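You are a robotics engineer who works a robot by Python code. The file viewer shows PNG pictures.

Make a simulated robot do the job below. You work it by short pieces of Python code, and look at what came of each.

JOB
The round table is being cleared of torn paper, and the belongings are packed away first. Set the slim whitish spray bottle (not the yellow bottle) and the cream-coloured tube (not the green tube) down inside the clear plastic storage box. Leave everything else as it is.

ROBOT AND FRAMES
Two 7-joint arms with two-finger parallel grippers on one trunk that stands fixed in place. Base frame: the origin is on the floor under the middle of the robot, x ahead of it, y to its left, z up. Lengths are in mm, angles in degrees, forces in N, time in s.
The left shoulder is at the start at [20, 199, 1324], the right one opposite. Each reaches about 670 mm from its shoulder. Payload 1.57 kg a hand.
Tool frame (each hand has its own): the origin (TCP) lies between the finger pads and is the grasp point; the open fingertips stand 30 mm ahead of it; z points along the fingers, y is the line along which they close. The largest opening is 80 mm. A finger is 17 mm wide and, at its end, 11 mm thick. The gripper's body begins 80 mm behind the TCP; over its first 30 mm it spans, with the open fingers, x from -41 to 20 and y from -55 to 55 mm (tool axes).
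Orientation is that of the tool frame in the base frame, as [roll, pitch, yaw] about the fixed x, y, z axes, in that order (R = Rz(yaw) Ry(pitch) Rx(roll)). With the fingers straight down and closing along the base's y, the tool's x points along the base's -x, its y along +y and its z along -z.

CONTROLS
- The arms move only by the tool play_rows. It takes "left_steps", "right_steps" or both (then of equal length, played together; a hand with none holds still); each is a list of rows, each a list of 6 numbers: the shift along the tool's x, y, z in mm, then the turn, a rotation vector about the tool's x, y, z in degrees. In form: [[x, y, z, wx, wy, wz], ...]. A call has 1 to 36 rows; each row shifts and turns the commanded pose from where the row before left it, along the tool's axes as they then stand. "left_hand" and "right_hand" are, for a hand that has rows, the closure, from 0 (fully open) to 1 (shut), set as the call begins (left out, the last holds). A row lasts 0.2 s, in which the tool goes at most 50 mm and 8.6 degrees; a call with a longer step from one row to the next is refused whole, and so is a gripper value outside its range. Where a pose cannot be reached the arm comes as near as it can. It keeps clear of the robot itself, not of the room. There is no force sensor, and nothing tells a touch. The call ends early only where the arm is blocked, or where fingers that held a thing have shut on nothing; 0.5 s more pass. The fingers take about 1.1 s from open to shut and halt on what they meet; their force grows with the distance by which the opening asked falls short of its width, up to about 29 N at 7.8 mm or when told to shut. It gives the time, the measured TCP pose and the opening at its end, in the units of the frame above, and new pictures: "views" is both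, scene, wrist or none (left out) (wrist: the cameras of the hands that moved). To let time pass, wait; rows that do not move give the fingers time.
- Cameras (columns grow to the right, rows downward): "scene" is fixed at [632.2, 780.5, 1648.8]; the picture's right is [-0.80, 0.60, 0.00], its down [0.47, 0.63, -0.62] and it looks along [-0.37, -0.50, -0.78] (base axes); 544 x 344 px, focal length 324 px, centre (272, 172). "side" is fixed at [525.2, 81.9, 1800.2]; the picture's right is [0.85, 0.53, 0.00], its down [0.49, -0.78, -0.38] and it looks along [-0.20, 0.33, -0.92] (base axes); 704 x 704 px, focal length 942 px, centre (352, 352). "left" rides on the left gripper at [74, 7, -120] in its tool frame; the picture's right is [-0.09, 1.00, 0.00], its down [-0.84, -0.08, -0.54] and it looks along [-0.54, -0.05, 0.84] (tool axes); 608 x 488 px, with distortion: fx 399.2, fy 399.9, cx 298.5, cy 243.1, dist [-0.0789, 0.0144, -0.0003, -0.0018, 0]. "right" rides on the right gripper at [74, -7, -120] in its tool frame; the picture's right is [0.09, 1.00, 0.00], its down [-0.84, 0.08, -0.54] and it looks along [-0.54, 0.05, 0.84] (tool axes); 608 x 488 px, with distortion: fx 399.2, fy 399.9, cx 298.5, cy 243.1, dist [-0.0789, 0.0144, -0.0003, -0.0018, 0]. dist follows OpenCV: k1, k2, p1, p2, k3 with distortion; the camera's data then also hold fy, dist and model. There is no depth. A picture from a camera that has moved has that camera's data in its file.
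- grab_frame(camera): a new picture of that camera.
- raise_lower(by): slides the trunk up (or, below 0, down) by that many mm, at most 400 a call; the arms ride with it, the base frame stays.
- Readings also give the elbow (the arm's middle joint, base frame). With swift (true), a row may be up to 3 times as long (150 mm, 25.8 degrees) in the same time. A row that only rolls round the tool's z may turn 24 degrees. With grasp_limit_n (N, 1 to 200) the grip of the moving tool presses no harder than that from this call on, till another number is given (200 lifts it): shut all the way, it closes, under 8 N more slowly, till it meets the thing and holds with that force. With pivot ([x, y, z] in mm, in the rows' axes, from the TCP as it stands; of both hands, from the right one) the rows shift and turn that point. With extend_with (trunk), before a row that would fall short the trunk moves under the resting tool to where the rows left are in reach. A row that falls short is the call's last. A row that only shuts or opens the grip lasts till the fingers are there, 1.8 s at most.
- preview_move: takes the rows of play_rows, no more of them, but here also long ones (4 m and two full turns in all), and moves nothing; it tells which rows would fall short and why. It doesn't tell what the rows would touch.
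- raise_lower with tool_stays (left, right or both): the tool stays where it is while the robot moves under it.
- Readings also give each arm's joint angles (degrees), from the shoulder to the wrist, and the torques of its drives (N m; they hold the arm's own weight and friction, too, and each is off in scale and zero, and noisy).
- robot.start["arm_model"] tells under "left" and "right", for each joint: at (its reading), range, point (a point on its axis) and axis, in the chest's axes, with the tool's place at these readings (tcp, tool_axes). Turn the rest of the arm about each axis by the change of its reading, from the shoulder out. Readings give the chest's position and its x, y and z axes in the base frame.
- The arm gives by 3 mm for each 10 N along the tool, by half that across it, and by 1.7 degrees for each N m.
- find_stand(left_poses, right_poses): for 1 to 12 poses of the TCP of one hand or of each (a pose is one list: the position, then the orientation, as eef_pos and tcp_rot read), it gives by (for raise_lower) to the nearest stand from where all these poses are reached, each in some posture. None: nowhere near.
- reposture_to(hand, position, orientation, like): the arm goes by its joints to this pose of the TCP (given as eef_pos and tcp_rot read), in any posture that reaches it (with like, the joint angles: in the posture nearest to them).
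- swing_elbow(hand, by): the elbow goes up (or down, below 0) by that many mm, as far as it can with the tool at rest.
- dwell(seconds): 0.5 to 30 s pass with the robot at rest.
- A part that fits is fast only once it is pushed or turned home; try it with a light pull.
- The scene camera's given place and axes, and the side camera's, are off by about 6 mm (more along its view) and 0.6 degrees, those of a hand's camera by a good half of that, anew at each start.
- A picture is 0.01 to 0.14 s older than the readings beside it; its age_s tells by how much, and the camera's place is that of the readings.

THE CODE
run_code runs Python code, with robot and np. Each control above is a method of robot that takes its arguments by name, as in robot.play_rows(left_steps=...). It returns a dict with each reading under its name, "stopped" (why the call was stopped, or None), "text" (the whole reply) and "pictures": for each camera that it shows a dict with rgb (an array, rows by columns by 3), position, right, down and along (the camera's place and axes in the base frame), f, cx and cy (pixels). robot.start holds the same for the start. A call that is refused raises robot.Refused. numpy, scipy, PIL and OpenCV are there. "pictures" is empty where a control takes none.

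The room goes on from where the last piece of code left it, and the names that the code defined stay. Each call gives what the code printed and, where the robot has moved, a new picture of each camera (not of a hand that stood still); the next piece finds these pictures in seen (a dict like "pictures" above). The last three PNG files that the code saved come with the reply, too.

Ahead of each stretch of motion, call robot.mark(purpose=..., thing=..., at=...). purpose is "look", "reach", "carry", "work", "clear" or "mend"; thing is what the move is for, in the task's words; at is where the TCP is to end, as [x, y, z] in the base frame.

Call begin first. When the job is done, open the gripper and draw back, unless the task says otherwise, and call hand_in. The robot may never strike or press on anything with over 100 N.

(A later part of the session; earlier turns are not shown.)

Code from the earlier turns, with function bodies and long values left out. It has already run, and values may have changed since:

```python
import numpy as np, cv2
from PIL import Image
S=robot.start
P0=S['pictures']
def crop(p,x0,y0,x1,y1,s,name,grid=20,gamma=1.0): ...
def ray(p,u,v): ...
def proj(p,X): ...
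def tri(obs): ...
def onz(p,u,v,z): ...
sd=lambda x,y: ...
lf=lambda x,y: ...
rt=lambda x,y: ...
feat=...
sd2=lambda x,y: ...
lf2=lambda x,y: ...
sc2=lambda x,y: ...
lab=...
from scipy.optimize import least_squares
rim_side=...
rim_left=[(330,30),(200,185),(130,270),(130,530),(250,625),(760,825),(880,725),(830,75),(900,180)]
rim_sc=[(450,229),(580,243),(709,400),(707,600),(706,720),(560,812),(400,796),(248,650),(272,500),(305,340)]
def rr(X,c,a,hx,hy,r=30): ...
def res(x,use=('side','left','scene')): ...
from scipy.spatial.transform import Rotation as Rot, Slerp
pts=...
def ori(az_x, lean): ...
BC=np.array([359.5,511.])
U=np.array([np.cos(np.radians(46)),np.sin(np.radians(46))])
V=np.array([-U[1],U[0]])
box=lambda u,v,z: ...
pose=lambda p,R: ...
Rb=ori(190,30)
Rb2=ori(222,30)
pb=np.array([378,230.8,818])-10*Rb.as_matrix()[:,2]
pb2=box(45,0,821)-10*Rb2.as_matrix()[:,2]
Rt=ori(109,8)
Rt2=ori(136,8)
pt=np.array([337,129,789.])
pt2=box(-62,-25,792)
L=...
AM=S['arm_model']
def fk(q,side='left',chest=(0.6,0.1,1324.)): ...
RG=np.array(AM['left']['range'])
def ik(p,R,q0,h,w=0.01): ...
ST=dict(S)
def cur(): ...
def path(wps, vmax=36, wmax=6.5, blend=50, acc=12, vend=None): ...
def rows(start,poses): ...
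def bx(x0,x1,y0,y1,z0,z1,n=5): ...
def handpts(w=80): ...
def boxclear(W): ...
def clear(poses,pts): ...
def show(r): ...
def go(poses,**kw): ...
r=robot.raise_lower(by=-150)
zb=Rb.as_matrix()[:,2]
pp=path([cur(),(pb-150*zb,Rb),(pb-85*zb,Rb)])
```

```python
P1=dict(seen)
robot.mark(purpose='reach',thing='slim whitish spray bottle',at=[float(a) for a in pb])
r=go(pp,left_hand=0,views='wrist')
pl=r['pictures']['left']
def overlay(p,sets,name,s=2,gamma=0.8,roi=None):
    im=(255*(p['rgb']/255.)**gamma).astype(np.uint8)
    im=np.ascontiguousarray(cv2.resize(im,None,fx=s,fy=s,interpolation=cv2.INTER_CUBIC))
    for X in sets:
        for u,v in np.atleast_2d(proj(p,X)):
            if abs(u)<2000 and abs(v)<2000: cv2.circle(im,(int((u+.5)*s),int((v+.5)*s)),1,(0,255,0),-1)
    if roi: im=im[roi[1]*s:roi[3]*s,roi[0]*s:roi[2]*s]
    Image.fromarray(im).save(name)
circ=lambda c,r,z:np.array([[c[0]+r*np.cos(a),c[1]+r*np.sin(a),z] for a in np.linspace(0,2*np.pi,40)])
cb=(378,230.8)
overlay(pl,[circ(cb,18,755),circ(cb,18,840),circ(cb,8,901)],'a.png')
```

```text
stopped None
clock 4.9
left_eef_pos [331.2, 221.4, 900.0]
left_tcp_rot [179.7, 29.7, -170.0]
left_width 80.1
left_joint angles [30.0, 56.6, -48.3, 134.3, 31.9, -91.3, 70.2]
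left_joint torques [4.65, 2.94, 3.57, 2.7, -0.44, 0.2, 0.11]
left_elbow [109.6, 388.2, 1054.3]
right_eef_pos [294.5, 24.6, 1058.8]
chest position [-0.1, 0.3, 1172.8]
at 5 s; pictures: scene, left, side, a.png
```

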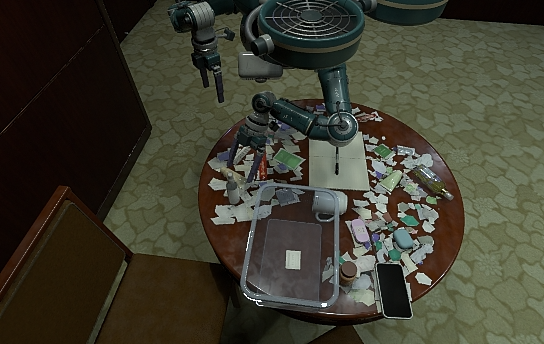

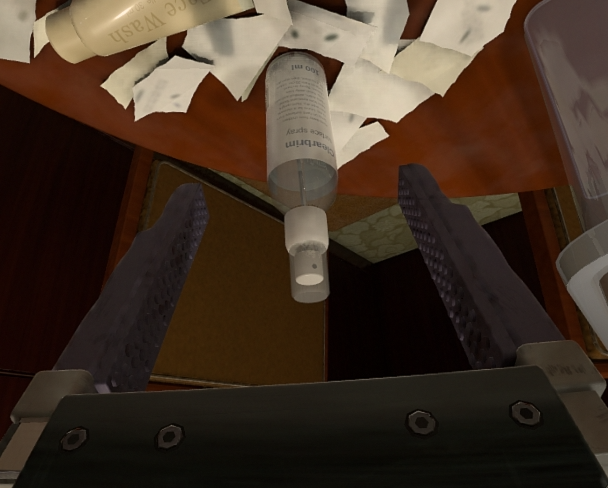

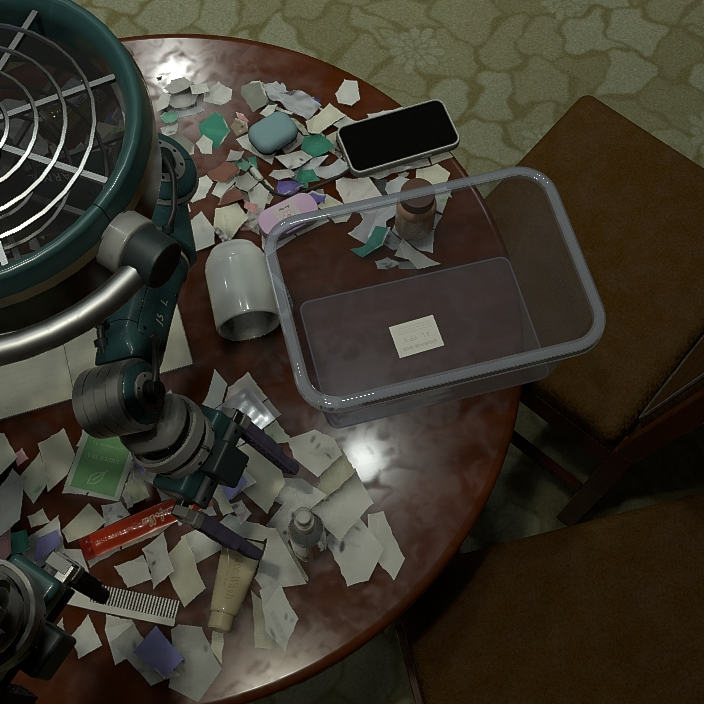

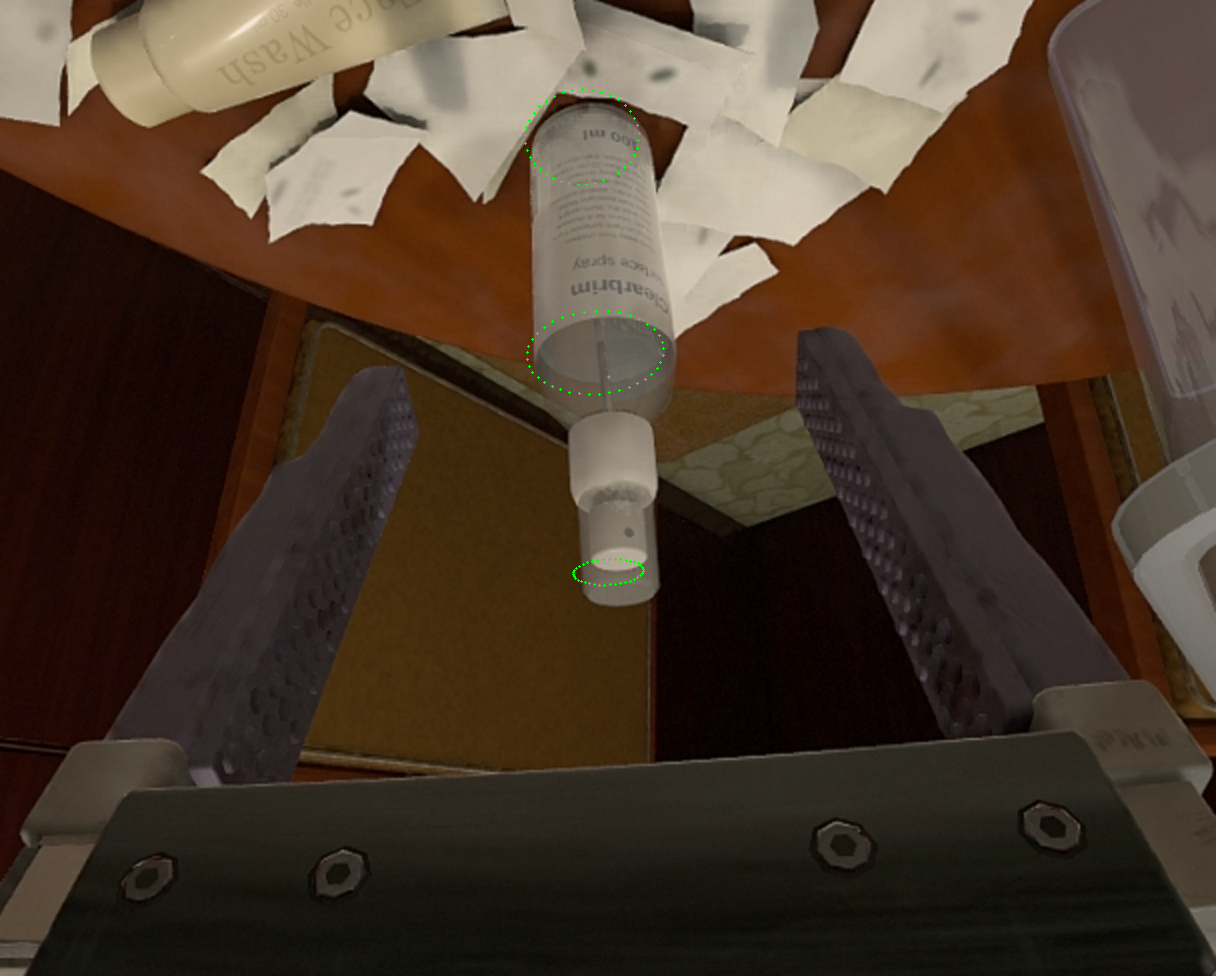

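```python
P2=dict(seen);T2=cur()
crop(P2['left'],0,0,440,230,3,'a.png',gamma=0.8)
crop(P1['left'],20,70,270,250,5,'b.png')
crop(P1['right'],320,70,560,260,5,'c.png')
p,R=T2
for c in ('left','side','scene'):
    print(c,proj(P2[c],p+R.apply([[8.5,40,30],[-8.5,40,30],[8.5,-40,30],[-8.5,-40,30]])))
```

```text
left [[389.6 168.9]
 [388.5 206.5]
 [193.3 185.7]
 [202.4 221.6]]
side [[283.3 472.4]
 [296.2 475.5]
 [251.3 545.9]
 [264.3 549.8]]
scene [[249.  177.2]
 [245.3 178.4]
 [231.1 163.4]
 [227.3 164.3]]
at 5 s; pictures: a.png, b.png, c.png
```

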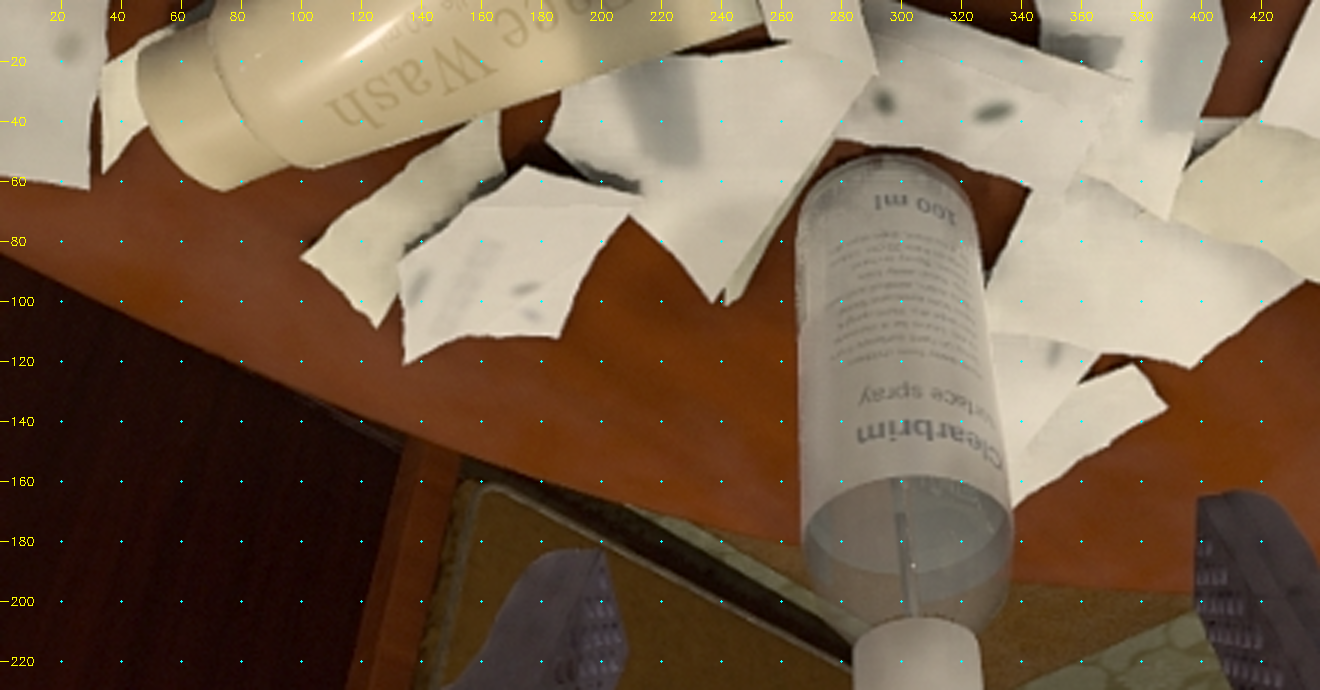

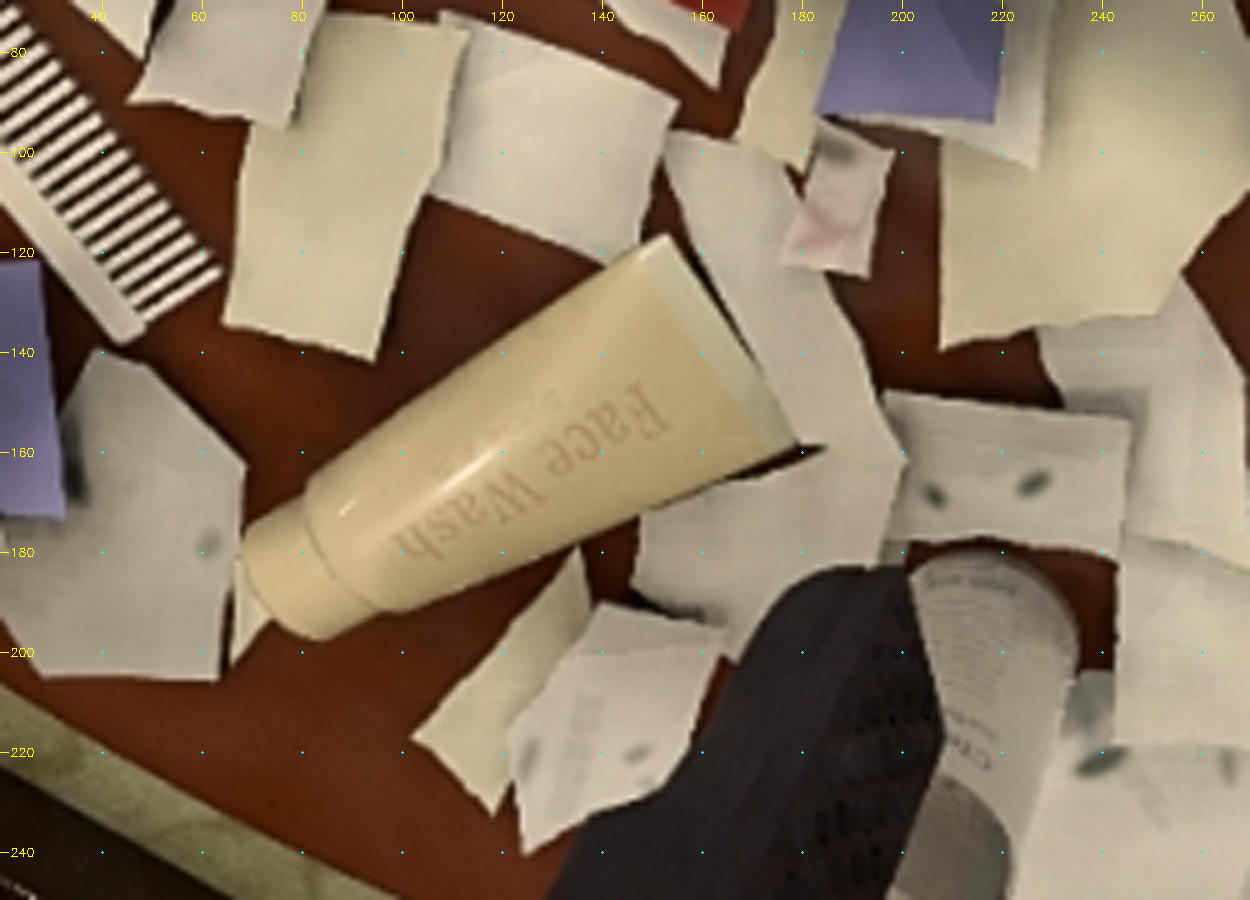

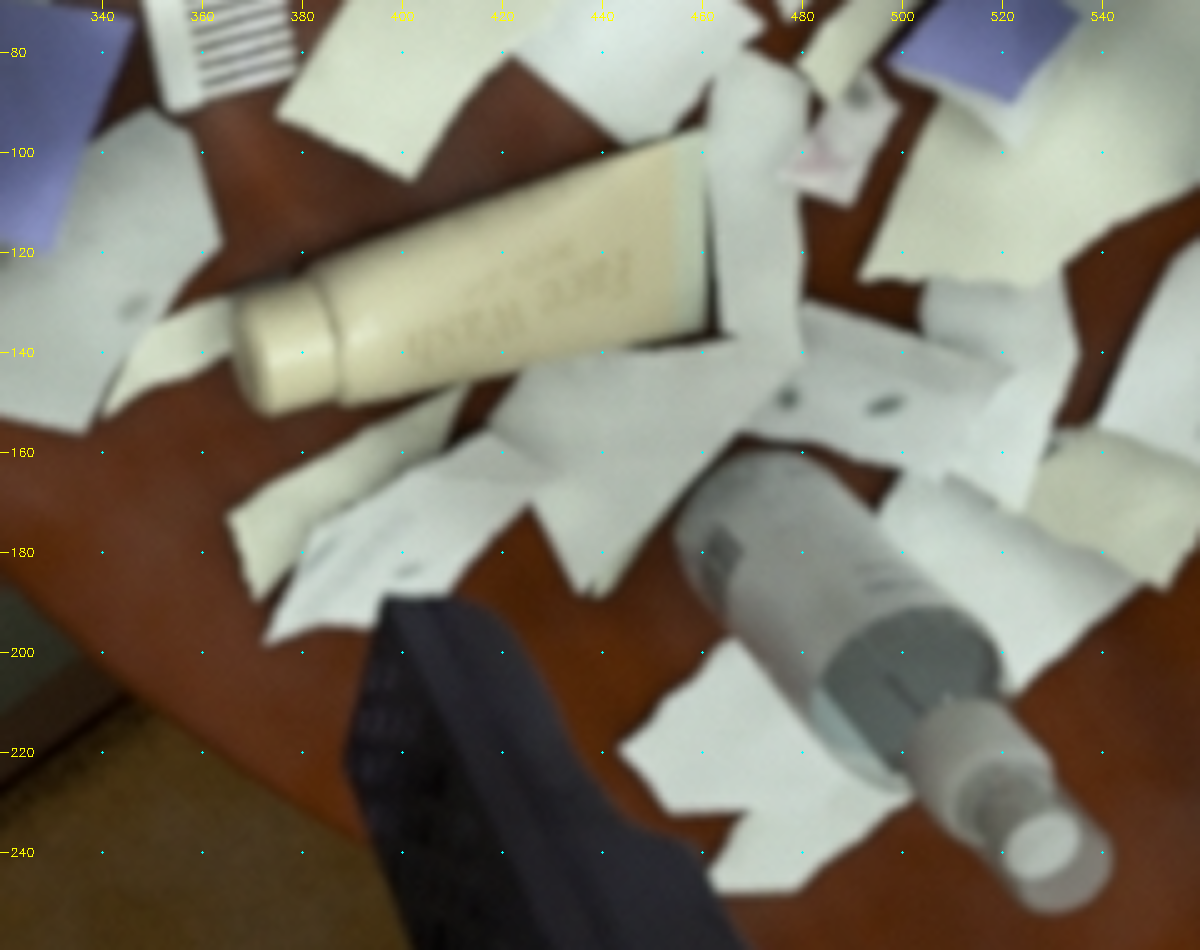

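```python
l2=lambda x,y:(x/3-0.5,y/3-0.5)
l1=lambda x,y:(20+x/5-0.5,70+y/5-0.5)
r1=lambda x,y:(320+x/5-0.5,70+y/5-0.5)
IM={'side':(P0['side'],'side'),'scene':(P0['scene'],'scene'),'left':(P0['left'],'L'),'right':(P0['right'],'R'),'l1':(P1['left'],'L'),'r1':(P1['right'],'R'),'l2':(P2['left'],'L')}
F={k:dict(v) for k,v in {**feat,**lab}.items()}
F['crimpA'].update(l1=l1(668,233),r1=r1(703,128))
F['crimpB'].update(l1=l1(800,444),r1=r1(708,330),l2=l2(767,22))
F['spot1'].update(l1=l1(935,495),r1=r1(788,399),l2=l2(884,101))
F['spot2'].update(l1=l1(836,150),r1=r1(857,95))
F['corner1'].update(l1=l1(941,352),r1=r1(859,278))
F['corner2'].update(l1=l1(222,323),r1=r1(276,117))
F['corner3'].update(l1=l1(375,362),r1=r1(412,181))
F['corner4'].update(l2=l2(559,339))
F['corner5'].update(l1=l1(524,856),r1=r1(263,646),l2=l2(404,365))
F['spot3'].update(l1=l1(637,753),r1=r1(408,569),l2=l2(526,289))
F['spot4'].update(l1=l1(209,545),r1=r1(133,307),l2=l2(66,47))
F['nozzle'].update(r1=r1(1043,844),l2=(309.5,279))
F['captop'].update(r1=r1(1056,863),l2=(310,295))
F['spot5']=dict(left=lf(724,305),right=rt(665,321),l1=l1(1033,483),r1=r1(885,405),l2=l2(994,111))
F['stripA']=dict(side=sd(372,838),left=lf(241,512),right=rt(155,413),l1=l1(412,737),r1=r1(227,516),l2=l2(301,258))
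F['stripB']=dict(side=sd(356,550),left=lf(379,364),l1=l1(579,548))
F['stripC']=dict(left=lf(299,578),right=rt(182,484),l1=l1(494,816),r1=r1(257,602),l2=l2(377,329))
F['gA']=dict(left=lf(95,467),l1=l1(219,680),r1=r1(84,435),l2=l2(90,190))
F['gB']=dict(left=lf(107,455),l1=l1(230,667),r1=r1(103,419),l2=l2(102,175))
F['gC']=dict(side=sd(108,735),left=lf(131,296),l1=l1(247,465),r1=r1(223,243))
F['l1'].update(l1=(503,110));F['l2'].update(l1=(542,146));F['l3'].update(l1=(510,180));F['l4'].update(l1=(470.5,146))
TIP={'L':[((1,1),(398.5,165.2)),((1,-1),(200.5,182.8)),((-1,-1),(208.8,216.8)),((-1,1),(398,200.5))],
     'R':[((1,1),(396.3,188.9)),((-1,1),(388.3,222.5)),((1,-1),(199,172)),((-1,-1),(200,206))]}
TP={'L':(P0['left'],np.array(S['left_eef_pos']),Rot.from_euler('xyz',S['left_tcp_rot'],degrees=True)),
    'R':(P0['right'],np.array(S['right_eef_pos']),Rot.from_euler('xyz',S['right_tcp_rot'],degrees=True))}
def adj(p,e):
    M=np.stack([p['right'],p['down'],p['along']],1);M2=M@Rot.from_rotvec(e[3:],degrees=True).as_matrix()
    q=dict(p);q.update(position=p['position']+M@e[:3],right=M2[:,0],down=M2[:,1],along=M2[:,2]);return q
CN=['side','scene','L','R']
def BA():
    keys=list(F);X0=np.array([tri([(IM[c][0],uv) for c,uv in F[k].items()])[0] for k in keys])
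    hs=[c for c in IM if IM[c][1] in 'LR']
    def f(x):
        E=dict(zip(CN,x[:24].reshape(4,6)));hw=x[24];H=dict(zip(hs,x[25:25+6*len(hs)].reshape(-1,6)));X=x[25+6*len(hs):].reshape(-1,3);o=[]
        for c,(p,n) in IM.items():
            q=adj(p,E[n]+H.get(c,0));idx=[i for i,k in enumerate(keys) if c in F[k]]
            if idx:o.append((np.atleast_2d(proj(q,X[idx]))-np.array([F[keys[i]][c] for i in idx])).ravel()/0.5)
        for n in 'LR':
            p,t,R=TP[n];q=adj(p,E[n])
            o.append((proj(q,t+R.apply([[a*hw,b*40,30] for (a,b),_ in TIP[n]]))-np.array([uv for _,uv in TIP[n]])).ravel()/1.5)
        for n in CN:o.append(E[n]/(np.array([4,4,7,.4,.4,.4])*(0.6 if n in 'LR' else 1)))
        for c in hs:o.append(H[c]/np.array([.4,.4,.4,.08,.08,.08]))
        return np.concatenate(o)
    r=least_squares(f,np.r_[np.zeros(24),8,np.zeros(6*len(hs)),X0.ravel()],loss='soft_l1',f_scale=2)
    E=dict(zip(CN,r.x[:24].reshape(4,6)));X=dict(zip(keys,r.x[25+6*len(hs):].reshape(-1,3)))
    print('rms',np.sqrt(np.mean(r.fun**2)),'hw',r.x[24]);print(E)
    return E,X
E,XF=BA()
for k in XF:print(k,XF[k])
q=adj(P2['left'],E['L']);cb=XF['nozzle'][:2]
overlay(q,[circ(cb,17.5,752),circ(cb,17.5,842),circ(cb,8.5,XF['captop'][2])],'a.png',s=4,roi=(220,30,400,320))
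```

```text
rms 0.5727432834983225 hw 7.910949606169616
{'side': array([ 0.1,  1.7,  3.9,  0.1,  0. , -0.3]), 'scene': array([ 0.8, -0.8,  4.2,  0.2,  0.1,  0. ]), 'L': array([-2. ,  0.7,  2. , -0.3,  0.1,  0.1]), 'R': array([ 2.2, -1.7,  1.7, -0.3,  0.1, -0. ])}
crimpA [295.2 191.5 765. ]
crimpB [336.3 205.6 762.7]
spot1 [349.1 227.7 764. ]
spot2 [285.5 223.5 760.5]
corner1 [321.5 235.  763.9]
corner2 [302.6 104.3 763.2]
corner3 [311.1 132.9 768.4]
corner4 [412.1 159.4 763.2]
corner5 [419.1 123.8 765. ]
spot3 [399.2 154.  761.4]
spot4 [345.5  82.1 760.6]
nozzle [378.9 230.8 898.4]
captop [378.9 230.5 905.8]
l1 [317.5 500.1 762.7]
l2 [354.  543.3 762.6]
l3 [386.  516.4 764. ]
l4 [349.1 473.5 762.9]
spot5 [346.6 247.5 768.8]
stripA [389.3 109.9 764.3]
stripB [352.8 157.1 764. ]
stripC [409.3 120.2 764. ]
gA [372.7  74.9 764.8]
gB [369.6  78.6 764.5]
gC [329.6  97.8 762.8]
at 5 s; pictures: a.png
```

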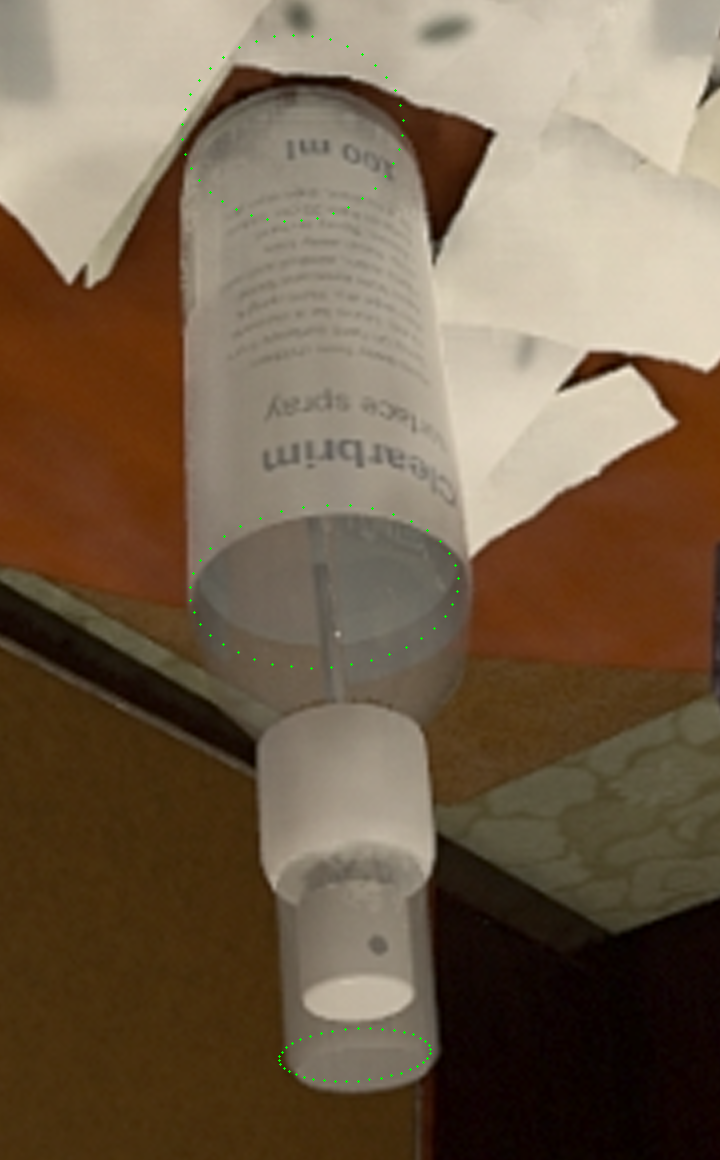

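```python
ab=np.array([379,231.2,822.]);pb=ab-10*zb
robot.mark(purpose='reach',thing='slim whitish spray bottle',at=[float(a) for a in pb])
r=go(path([cur(),(pb,Rb)],vmax=28,vend=8),left_hand=0.25,grasp_limit_n=18)
r=robot.play_rows(left_steps=[[0]*6],left_hand=1.0,grasp_limit_n=18);show(r)
```

```text
stopped None
clock 6.5
left_eef_pos [374.0, 230.9, 830.3]
left_tcp_rot [-179.5, 30.2, -170.1]
left_width 59.9
left_joint angles [27.3, 50.3, -51.8, 113.0, 25.0, -74.2, 63.4]
left_joint torques [5.97, 2.39, 3.72, 3.07, -0.4, 0.1, 0.12]
left_elbow [110.7, 369.5, 1029.3]
right_eef_pos [294.5, 24.7, 1058.8]
chest position [-0.1, 0.3, 1172.8]
stopped None
clock 8.1
left_eef_pos [374.0, 230.6, 830.7]
left_tcp_rot [-179.5, 30.2, -170.0]
left_width 36.5
left_joint angles [27.3, 50.3, -51.8, 113.1, 25.0, -74.3, 63.4]
left_joint torques [5.96, 2.16, 3.62, 2.69, -0.39, 0.14, 0.07]
left_elbow [110.7, 369.5, 1029.3]
right_eef_pos [294.5, 24.6, 1058.8]
chest position [-0.1, 0.3, 1172.8]
at 8 s; pictures: scene, left, side
```

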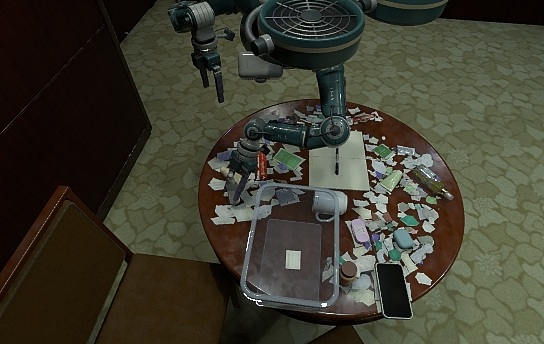

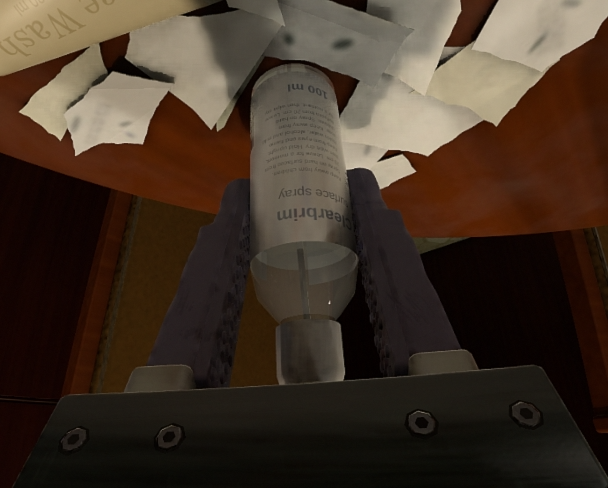

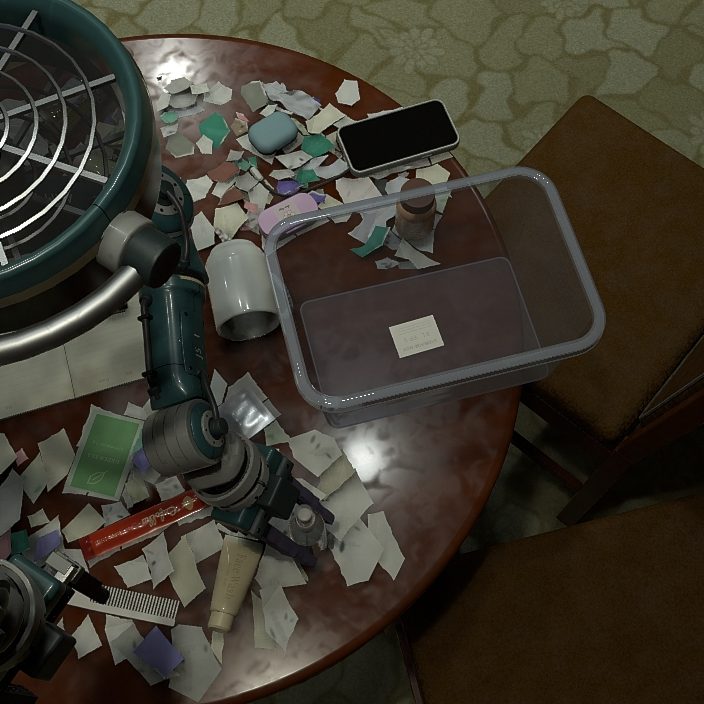

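```python
P3=dict(seen);T3=cur()
C0={'side':adj(P0['side'],E['side']),'left':adj(P0['left'],E['L']),'scene':adj(P0['scene'],E['scene'])}
def res(x,use):
    out=[]
    for c,f,pts in (('side',sd2,rim_side),('left',lf2,rim_left),('scene',sc2,rim_sc)):
        if c in use:
            for q in pts: out.append(rr(onz(C0[c],*f(*q),x[5]),x[:2],x[2],x[3],x[4]))
    return out
for use in [('side','left','scene'),('side','left')]:
    r=least_squares(res,[350,500,0.8,160,100,900],args=(use,));print(r.x,np.degrees(r.x[2]))
fl=np.array([onz(C0['side'],*sd2(*q),762) for q in [(148,458),(770,316),(902,682),(236,840)]]);print(fl,fl.mean(0))
BC=np.array([361,509.])
def boxclear(W):
    d=W[:,:2]-BC;u=d@U;v=d@V;z=W[:,2];zc=np.clip(z,760,921);f=(zc-760)/161
    hx=133+f*(156-133);hy=84+f*(103-84);r=10+20*f
    q=np.stack([abs(u)-hx+r,abs(v)-hy+r],1)
    sdist=np.linalg.norm(np.maximum(q,0),axis=1)+np.minimum(q.max(1),0)-r
    wall=np.hypot(sdist,z-zc)
    q=np.stack([abs(u)-160+33,abs(v)-107+33],1)
    sr=np.linalg.norm(np.maximum(q,0),axis=1)+np.minimum(q.max(1),0)-33
    return min(wall.min(),(np.hypot(sr,z-915)-8).min())
p,R=T3
botW=np.vstack([circ((379,231),19,z) for z in (760,790,820,850)]);botT=R.inv().apply(botW-p)
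Rz=Rot.from_euler('z',33,degrees=True);Rb2=Rz*R
bplace=box(42,0,762.5)
pb2=bplace+Rz.apply(p-[379,231,760.])
Rm=Rot.from_euler('z',4,degrees=True)*R
pc=path([T3,(p+[4,8,212],Rm),(pb2+[0,0,205],Rb2),(pb2+[0,0,25],Rb2)],vmax=40,acc=10,blend=[85,110])
print(len(pc),clear(pc,botT),clear(pc+[(pb2,Rb2)],handpts(40)))
print(pb2,robot.preview_move(left_steps=rows(cur(),pc+[(pb2,Rb2)]))['text'])
q=np.array(ST['left_joint angles'])
for a,b in pc:
    q,e=ik(a,b,q,1173);print(a,q,round(e,1))
```

```text
[361.1 509.3   0.8 158.3 106.9 915.9] 46.48055303400001
[360.5 508.6   0.8 159.6 107.  917.1] 46.76816164818999
[[208.1 471.4 762. ]
 [390.9 663.  762. ]
 [512.4 547.1 762. ]
 [325.8 353.5 762. ]] [359.3 508.8 762. ]
20 [101.8  93.8  85.3  83.5  81.8  77.3  69.1  58.7  49.5  47.   46.5  50.7
  58.7  66.6  76.2  77.5  73.6  70.7  68.9  68.3] [45.1 46.4 54.3 64.2 67.2 74.9 85.1 89.1 87.6 87.7 86.9 86.  83.2 75.7
 66.  63.2 56.  43.7 36.2 33.2 26.5]
[386.2 536.2 833.2] left hand would fall short: row 8, 9 (row 8: the arm would meet the robot's body; short by 19.0 mm and 2.0 degrees; another posture of the arm reaches the last pose; with extend_with the robot looks for a place from which the rows are in reach)
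[374.1 230.9 837.3] [ 27.8  50.7 -51.4 114.5  25.8 -75.7  63.7] 0.0
[374.4 231.5 853.4] [ 29.3  51.6 -50.3 116.9  27.9 -78.7  63.7] 0.0
[374.9 232.4 879. ] [ 32.   52.7 -48.4 120.3  31.5 -83.3  63.7] 0.0
[375.6 233.7 914. ] [ 36.3  53.5 -45.8 123.8  36.7 -89.7  63.7] 0.0
[376.3 235.2 951.9] [ 41.8  53.4 -42.8 126.1  42.6 -96.6  63.6] 0.0
[377.1 240.3 989.3] [  47.8   53.1  -39.8  126.6   48.5 -103.1   63.4] 0.0
[ 378.2  259.5 1021.5] [  52.5   54.7  -36.1  125.    53.8 -107.2   62.2] 0.0
[ 379.4  292.8 1038.4] [  53.5   59.   -32.6  121.9   56.9 -107.1   59.7] 0.0
[ 380.5  330.5 1041.3] [  51.4   64.2  -29.9  118.1   58.3 -103.7   56.8] 0.0
[ 381.6  368.4 1040.7] [ 49.   68.9 -28.  113.2  59.1 -99.6  53.9] 0.0
[ 382.6  406.3 1040.2] [ 47.4  72.2 -26.8 107.3  59.5 -95.8  50.6] 0.0
[ 383.7  444.1 1038.7] [ 46.7  74.1 -26.3 100.1  59.3 -92.6  46.9] 0.0
[ 384.7  480.8 1029.7] [ 45.8  74.8 -26.4  92.3  58.3 -88.6  43.3] 0.0
[ 385.5  511.5 1008.1] [ 43.5  74.5 -27.   84.8  57.1 -83.   40.9] 0.0
[386.  529.6 975.1] [ 39.5  73.4 -28.1  79.4  56.  -76.1  40.4] 0.0
[386.2 535.9 937.8] [ 35.1  71.6 -29.3  75.9  54.7 -69.4  41.1] 0.0
[386.2 536.2 903.7] [ 31.8  69.2 -30.5  72.9  53.  -63.8  41.8] 0.0
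[386.2 536.2 879. ] [ 30.2  66.8 -31.4  69.8  51.5 -60.   41.8] 0.0
[386.2 536.2 863.9] [ 29.6  65.  -32.   67.4  50.6 -57.7  41.5] 0.0
[386.2 536.2 858.2] [ 29.4  64.3 -32.2  66.4  50.3 -56.8  41.4] 0.0
at 8 s; pictures: scene, side
```

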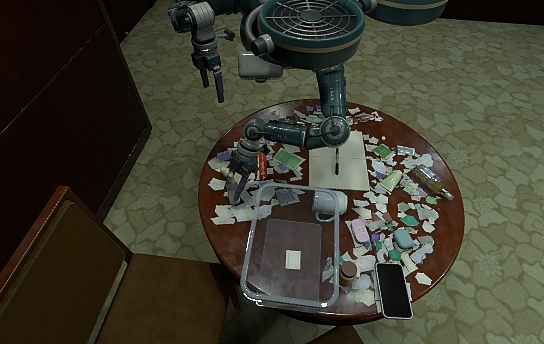

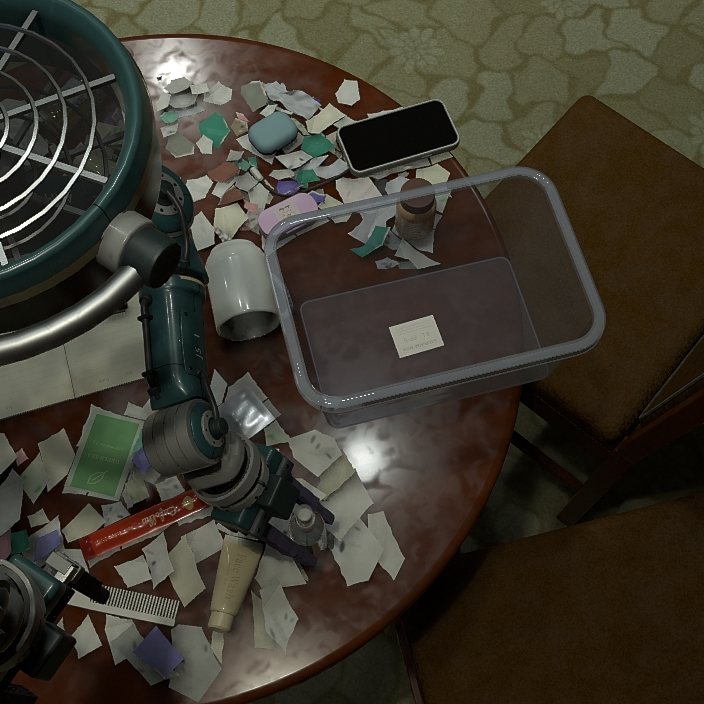

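```python
for dx,h in [(4,190),(30,195),(50,195),(60,200),(80,200)]:
    pc=path([T3,(p+[2,0,40],R),(p+[dx,12,h],Rm),(pb2+[0,0,h-5],Rb2),(pb2+[0,0,25],Rb2)],vmax=40,acc=10,blend=[25,80,100])
    print(dx,h,len(pc),clear(pc,botT).min(),clear(pc+[(pb2,Rb2)],handpts(40)).min(),robot.preview_move(left_steps=rows(cur(),pc+[(pb2,Rb2)]))['text'])
```

```text
4 190 19 25.750778900822297 26.508754587929445 every row is in reach
30 195 19 30.754121876335013 26.508754587929445 every row is in reach
50 195 19 30.443483603150682 26.508754587929445 every row is in reach
60 200 19 35.43176328516129 26.508754587929445 every row is in reach
80 200 20 35.477755222394535 26.508754587929445 every row is in reach
at 8 s; pictures: scene, side
```

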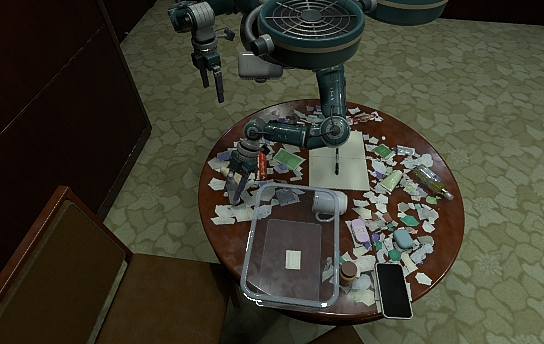

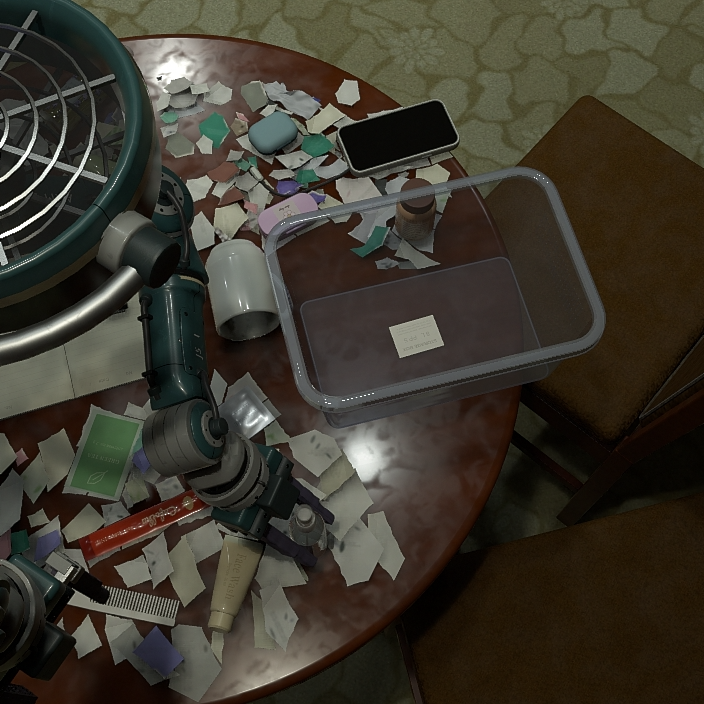

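```python
pc=path([T3,(p+[2,0,40],R),(p+[35,12,195],Rm),(pb2+[0,0,190],Rb2),(pb2+[0,0,18],Rb2)],vmax=38,acc=10,blend=[25,80,100])
t=robot.preview_move(left_steps=rows(cur(),pc))['text'];print(t)
if t.startswith('every'):
    robot.mark(purpose='carry',thing='slim whitish spray bottle',at=[float(a) for a in pb2])
    r=go(pc)
```

```text
every row is in reach
stopped None
clock 12.5
left_eef_pos [385.5, 536.4, 850.8]
left_tcp_rot [-179.4, 30.6, -137.3]
left_width 36.5
left_joint angles [29.8, 63.8, -34.1, 64.9, 50.4, -54.6, 41.5]
left_joint torques [5.96, 7.01, 3.97, 2.01, -0.34, 0.44, 0.12]
left_elbow [98.4, 403.0, 1083.4]
right_eef_pos [294.4, 24.5, 1058.7]
chest position [-0.7, 0.3, 1174.8]
at 13 s; pictures: scene, left, side
```

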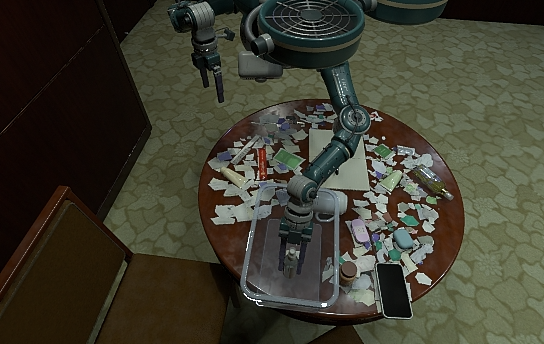

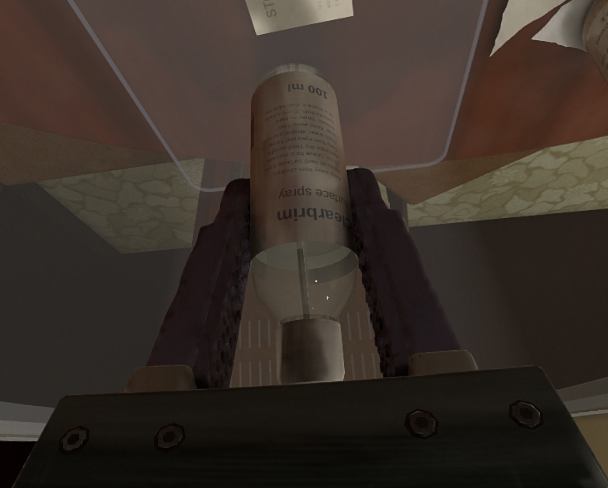

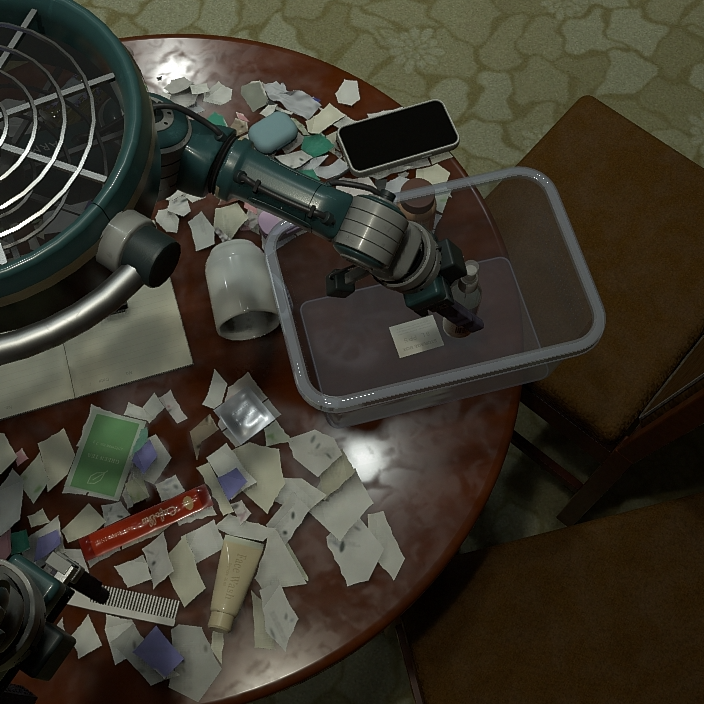

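```python
P4=dict(seen)
q=adj(P4['left'],E['L'])
zs=[]
for k,uv in (('l3',(256,35)),('l2',(353,15))):
    X,e=tri([(q,uv),(C0['side'],F[k]['side']),(C0['left'],F[k]['left']),(C0['scene'],F[k]['scene'])]);print(k,X,e);zs.append(X[2])
if abs(np.mean(zs)-763)<3:
    robot.mark(purpose='carry',thing='slim whitish spray bottle',at=[float(a) for a in pb2])
    r=go(path([cur(),(pb2,Rb2)],vmax=8,acc=8,vend=3))
```

```text
l3 [386.1 516.4 762. ] [array([ 0.1, -0.8]), array([0.3, 0.3]), array([0. , 0.3]), array([ 0.2, -0.1])]
l2 [353.7 543.5 762.6] [array([ 1.6, -1. ]), array([-0.1, -0.1]), array([-0.1,  0.4]), array([-0.1,  0. ])]
stopped None
clock 13.7
left_eef_pos [385.8, 535.6, 836.3]
left_tcp_rot [-179.9, 29.9, -136.9]
left_width 36.5
left_joint angles [30.5, 60.9, -34.8, 60.9, 49.1, -53.3, 40.5]
left_joint torques [6.06, 6.34, 3.62, 1.6, -0.29, 0.38, 0.09]
left_elbow [102.9, 401.1, 1073.9]
right_eef_pos [294.4, 24.6, 1058.8]
chest position [-0.7, 0.3, 1174.8]
at 14 s; pictures: scene, left, side
```

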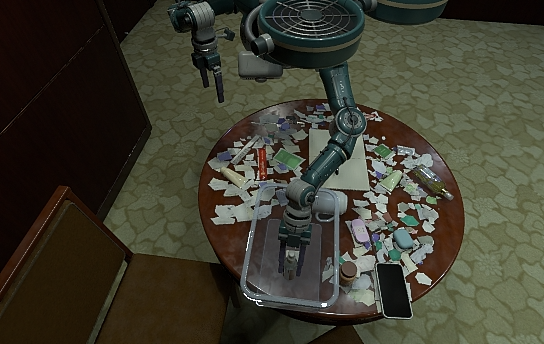

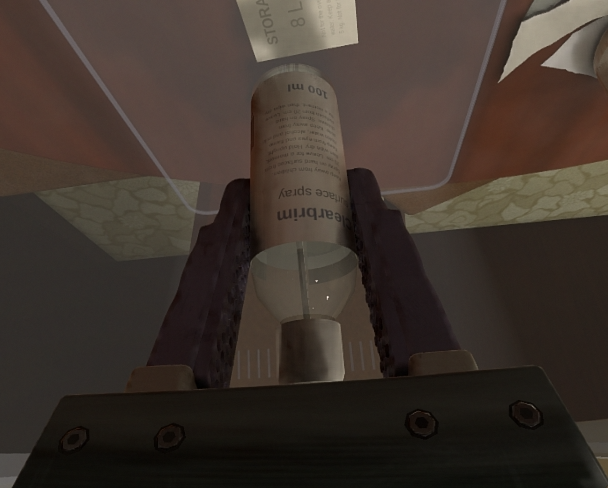

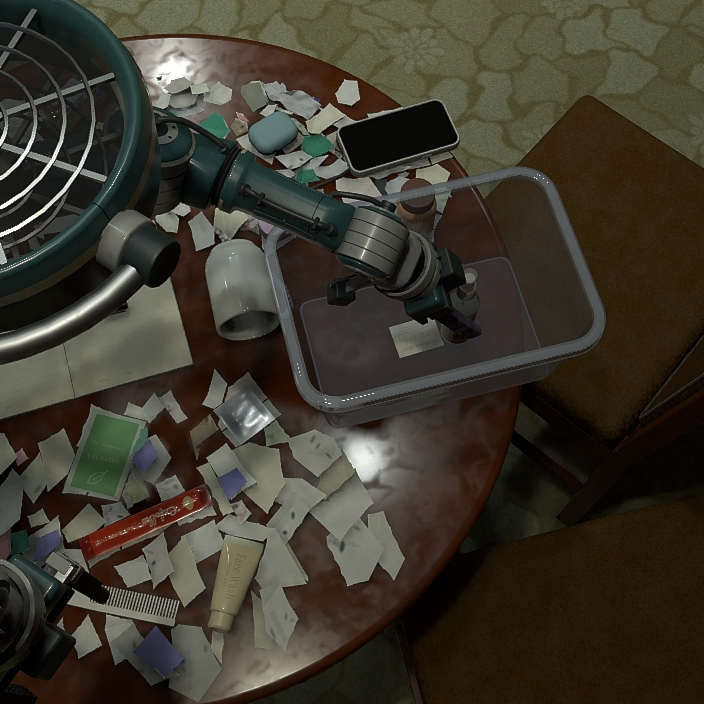

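```python
P5=dict(seen)
a,b=cur()
robot.mark(purpose='carry',thing='slim whitish spray bottle',at=[float(x) for x in pb2])
r=go([(a+[0,0,-1.8],b),(a+[0,0,-3],b)],views='wrist')
def shift(A,B,roi):
    x0,y0,x1,y1=roi
    f=lambda p:cv2.cvtColor(p['rgb'],cv2.COLOR_RGB2GRAY)[y0:y1,x0:x1].astype(np.float32)
    a,b=f(A),f(B);a-=cv2.GaussianBlur(a,(0,0),4);b-=cv2.GaussianBlur(b,(0,0),4)
    return cv2.phaseCorrelate(a,b,cv2.createHanningWindow(a.shape[::-1],cv2.CV_32F))
for Q in (P4['left'],P5['left'],r['pictures']['left']): print(shift(P3['left'],Q,(265,75,335,135)),shift(P3['left'],Q,(265,170,340,235)))
```

```text
stopped None
clock 14.3
left_eef_pos [387.0, 536.5, 836.1]
left_tcp_rot [-179.7, 29.9, -136.8]
left_width 36.5
left_joint angles [30.9, 60.5, -34.8, 60.2, 49.0, -53.1, 40.2]
left_joint torques [3.97, 4.91, 2.44, 1.39, -0.1, 0.25, 0.13]
left_elbow [106.8, 398.4, 1074.8]
right_eef_pos [294.6, 24.9, 1058.8]
chest position [-0.6, 0.6, 1174.9]
((0.02413221746174088, 0.05959073243699109), 0.684755065926799) ((0.5027867032340794, 0.0966197707267824), 0.7659224999392474)
((0.0933717675062482, -0.08768077197147761), 0.7404925083672559) ((0.44607044914233285, 0.07058459460689193), 0.8377219797063757)
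((0.12060043024814604, -0.05745426905160045), 0.7442097626350545) ((0.44247375974413927, 0.02592886543602191), 0.818549113450227)
at 14 s; pictures: scene, side
```

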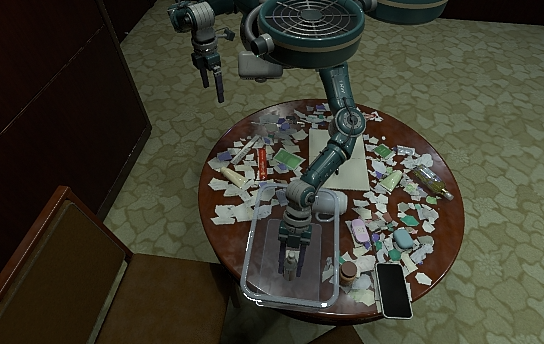

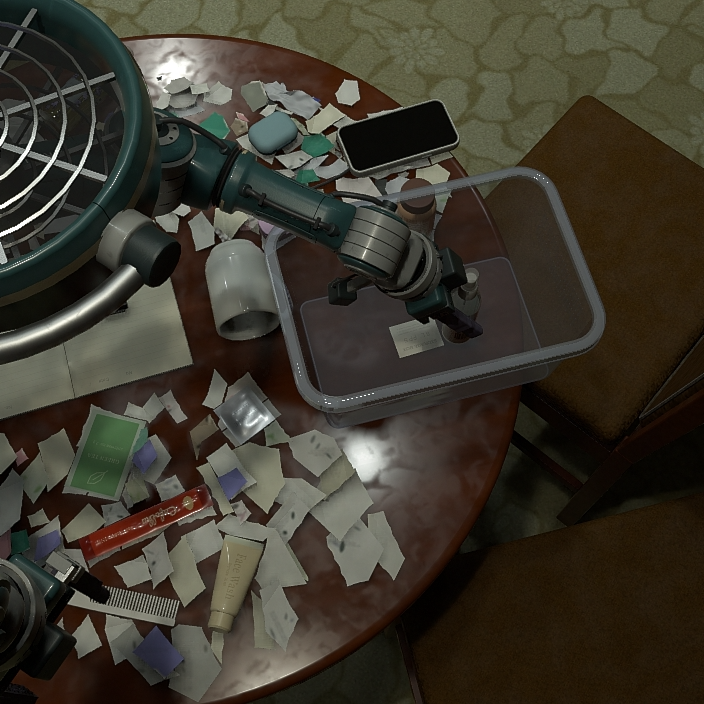

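```python
a,b=cur()
robot.mark(purpose='clear',thing='slim whitish spray bottle',at=[float(x) for x in a+b.apply([0,0,-110])+[0,0,50]])
r=robot.play_rows(left_steps=[[0]*6],left_hand=0.25);show(r)
CL1=adj(P1['left'],E['L']);CR1=adj(P1['right'],E['R']);CL2=adj(P2['left'],E['L'])
mid=lambda a,b:(np.array(a)+np.array(b))/2
sh,e=tri([(C0['side'],sd(*mid((153,650),(277,680)))),(CL1,l1(*mid((308,480),(404,612)))),(CR1,r1(*mid((315,263),(345,406))))]);print('shoulder',sh,e)
ce,e=tri([(C0['side'],sd(*mid((140,726),(252,754)))),(CL1,l1(*mid((247,532),(325,639)))),(CR1,r1(*mid((240,287),(268,416))))]);print('capend',ce,e)
cr=(XF['crimpA']+XF['crimpB'])/2;ax=(cr-sh)/np.linalg.norm(cr-sh);print(cr,ax*100,np.degrees(np.arctan2(ax[1],ax[0])),np.linalg.norm(cr-sh))
print('diam',np.linalg.norm(onz(C0['side'],*sd(153,650),sh[2])-onz(C0['side'],*sd(277,680),sh[2])))
az=np.degrees(np.arctan2(ax[1],ax[0]));Rt=ori(az,9);zt=Rt.as_matrix()[:,2]
g=sh+6*ax
pt=g+zt*((764.5-g[2])/zt[2])-30*zt;print('pt',pt)
def tips(w): return np.vstack([bx(-8.5,8.5,s*w/2,s*(w/2+11),30,30,6) for s in (1,-1)])
overlay(C0['side'],[Rt.apply(tips(42))+pt,[sh,ce,cr,g]],'a.png',s=6,roi=(170,510,320,660))
a,b=cur()
w1=a+b.apply([0,0,-75])
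pr=path([(a,b),(w1,b),(np.r_[w1[:2]+[-10,-25],992],ori(208,27)),(np.array([335,290,992.]),ori(140,12)),(pt-140*zt+[0,10,0],Rt),(pt-50*zt,Rt)],vmax=42,wmax=7.8,blend=[35,60,80,60])
print(len(pr),clear(pr,handpts(60)))
print(robot.preview_move(left_steps=rows(cur(),pr+[(pt,Rt)]))['text'])
from scipy.spatial import cKDTree
RH=Rot.from_euler('xyz',ST['right_tcp_rot'],degrees=True).apply(handpts(80)*[1,-1,1])+ST['right_eef_pos'];kd=cKDTree(RH)
print(np.array([kd.query(B.apply(handpts(60))+A)[0].min() for A,B in pr+[(pt,Rt)]]))
q=np.array(ST['left_joint angles'])
for A,B in pr:
    q,e=ik(A,B,q,1173);print(A,q,round(e,1))
```

```text
stopped None
clock 15.3
left_eef_pos [385.8, 536.9, 830.3]
left_tcp_rot [-179.9, 29.9, -136.8]
left_width 60.4
left_joint angles [30.6, 60.3, -34.9, 60.0, 48.7, -52.7, 40.5]
left_joint torques [5.69, 6.83, 3.55, 1.97, -0.21, 0.32, 0.09]
left_elbow [104.8, 398.9, 1071.8]
right_eef_pos [294.5, 24.6, 1058.9]
chest position [-0.7, 0.4, 1174.8]
shoulder [342.6 120.4 775.7] [array([-0.5,  0.3]), array([ 0.4, -0.2]), array([0.2, 0.4])]
capend [347.9 105.3 777.3] [array([-1.1,  0.5]), array([ 0.7, -0.6]), array([0.3, 1. ])]
[315.7 198.6 763.9] [-32.2  93.6 -14.2] 108.9674084776111 83.49658631103732
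diam 27.111290042104123
pt [339.7 128.9 794.1]
22 [ 23.1  20.5  21.5  44.8  50.   50.8  48.7  44.5  39.7  36.7  36.3  38.6
  35.7  34.4  43.8  66.   97.4 103.9  86.3  74.8  71.6  71.5]
every row is in reach
[316.8 309.9 300.2 296.4 298.2 296.5 292.9 284.3 270.  250.2 229.4 207.
 183.3 159.1 134.2 107.5  79.5  51.2  35.1  35.3  36.   33.3  34.2]
[382.8 534.1 837.5] [ 28.9  62.7 -34.4  64.1  49.3 -53.9  42.6] 0.0
[375.4 527.2 855.1] [ 26.   67.4 -33.6  72.4  50.3 -56.6  47.3] 0.0
[364.5 516.5 883.3] [ 22.8  74.7 -32.5  83.1  53.2 -59.6  52.6] 0.0
[355.8 504.5 922.2] [ 22.1  83.2 -31.3  91.8  60.6 -61.5  51.8] 0.0
[351.6 492.3 960.4] [ 23.8  89.4 -29.4  96.   69.7 -63.4  43.9] 0.0
[348.6 474.2 980.1] [ 25.2  92.1 -28.1  99.1  75.5 -65.5  36.4] 0.0
[346.5 453.9 988.8] [ 26.2  92.6 -26.8 101.7  78.9 -67.8  30. ] 0.0
[344.8 432.6 991.9] [ 27.2  91.5 -25.6 104.   80.7 -70.8  24.2] 0.0
[343.3 410.8 992. ] [ 28.6  89.  -24.5 106.   81.4 -74.6  18.8] 0.0
[341.8 388.9 992. ] [ 30.9  85.5 -24.  107.7  81.6 -79.4  13.6] 0.0
[340.3 367.  992. ] [ 34.2  81.4 -24.3 108.9  81.4 -84.7   8.8] 0.0
[338.8 344.6 991.2] [ 37.8  77.  -25.6 110.   81.2 -89.7   4.5] 0.0
[337.5 321.1 989.1] [ 41.1  72.5 -27.5 111.   80.9 -94.    0.7] 0.0
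[336.2 296.3 985.1] [ 44.1  67.9 -29.9 111.9  80.3 -97.5  -2.6] 0.0
[335.1 269.9 978.7] [  46.6   63.   -32.8  112.8   79.3 -100.2   -5.6] 0.0
[334.1 241.1 969.1] [  48.4   57.7  -36.3  113.4   77.6 -102.    -8.3] 0.0
[333.5 209.4 955.1] [  49.5   51.9  -40.5  113.6   74.8 -102.6  -10.9] 0.0
[333.4 176.7 931.9] [  49.4   45.7  -45.6  112.2   70.6 -101.6  -14.2] 0.0
[334.4 152.9 898. ] [ 47.3  41.1 -50.4 108.9  65.3 -97.9 -17.2] 0.0
[335.8 142.9 868.8] [ 44.9  38.7 -53.1 105.5  61.2 -93.8 -18.7] 0.0
[336.8 138.1 850.4] [ 43.3  37.3 -54.6 102.9  58.8 -91.1 -19.6] 0.0
[337.1 136.3 843.5] [ 42.8  36.8 -55.2 101.9  57.9 -90.1 -19.9] 0.0
at 15 s; pictures: scene, left, side, a.png
```

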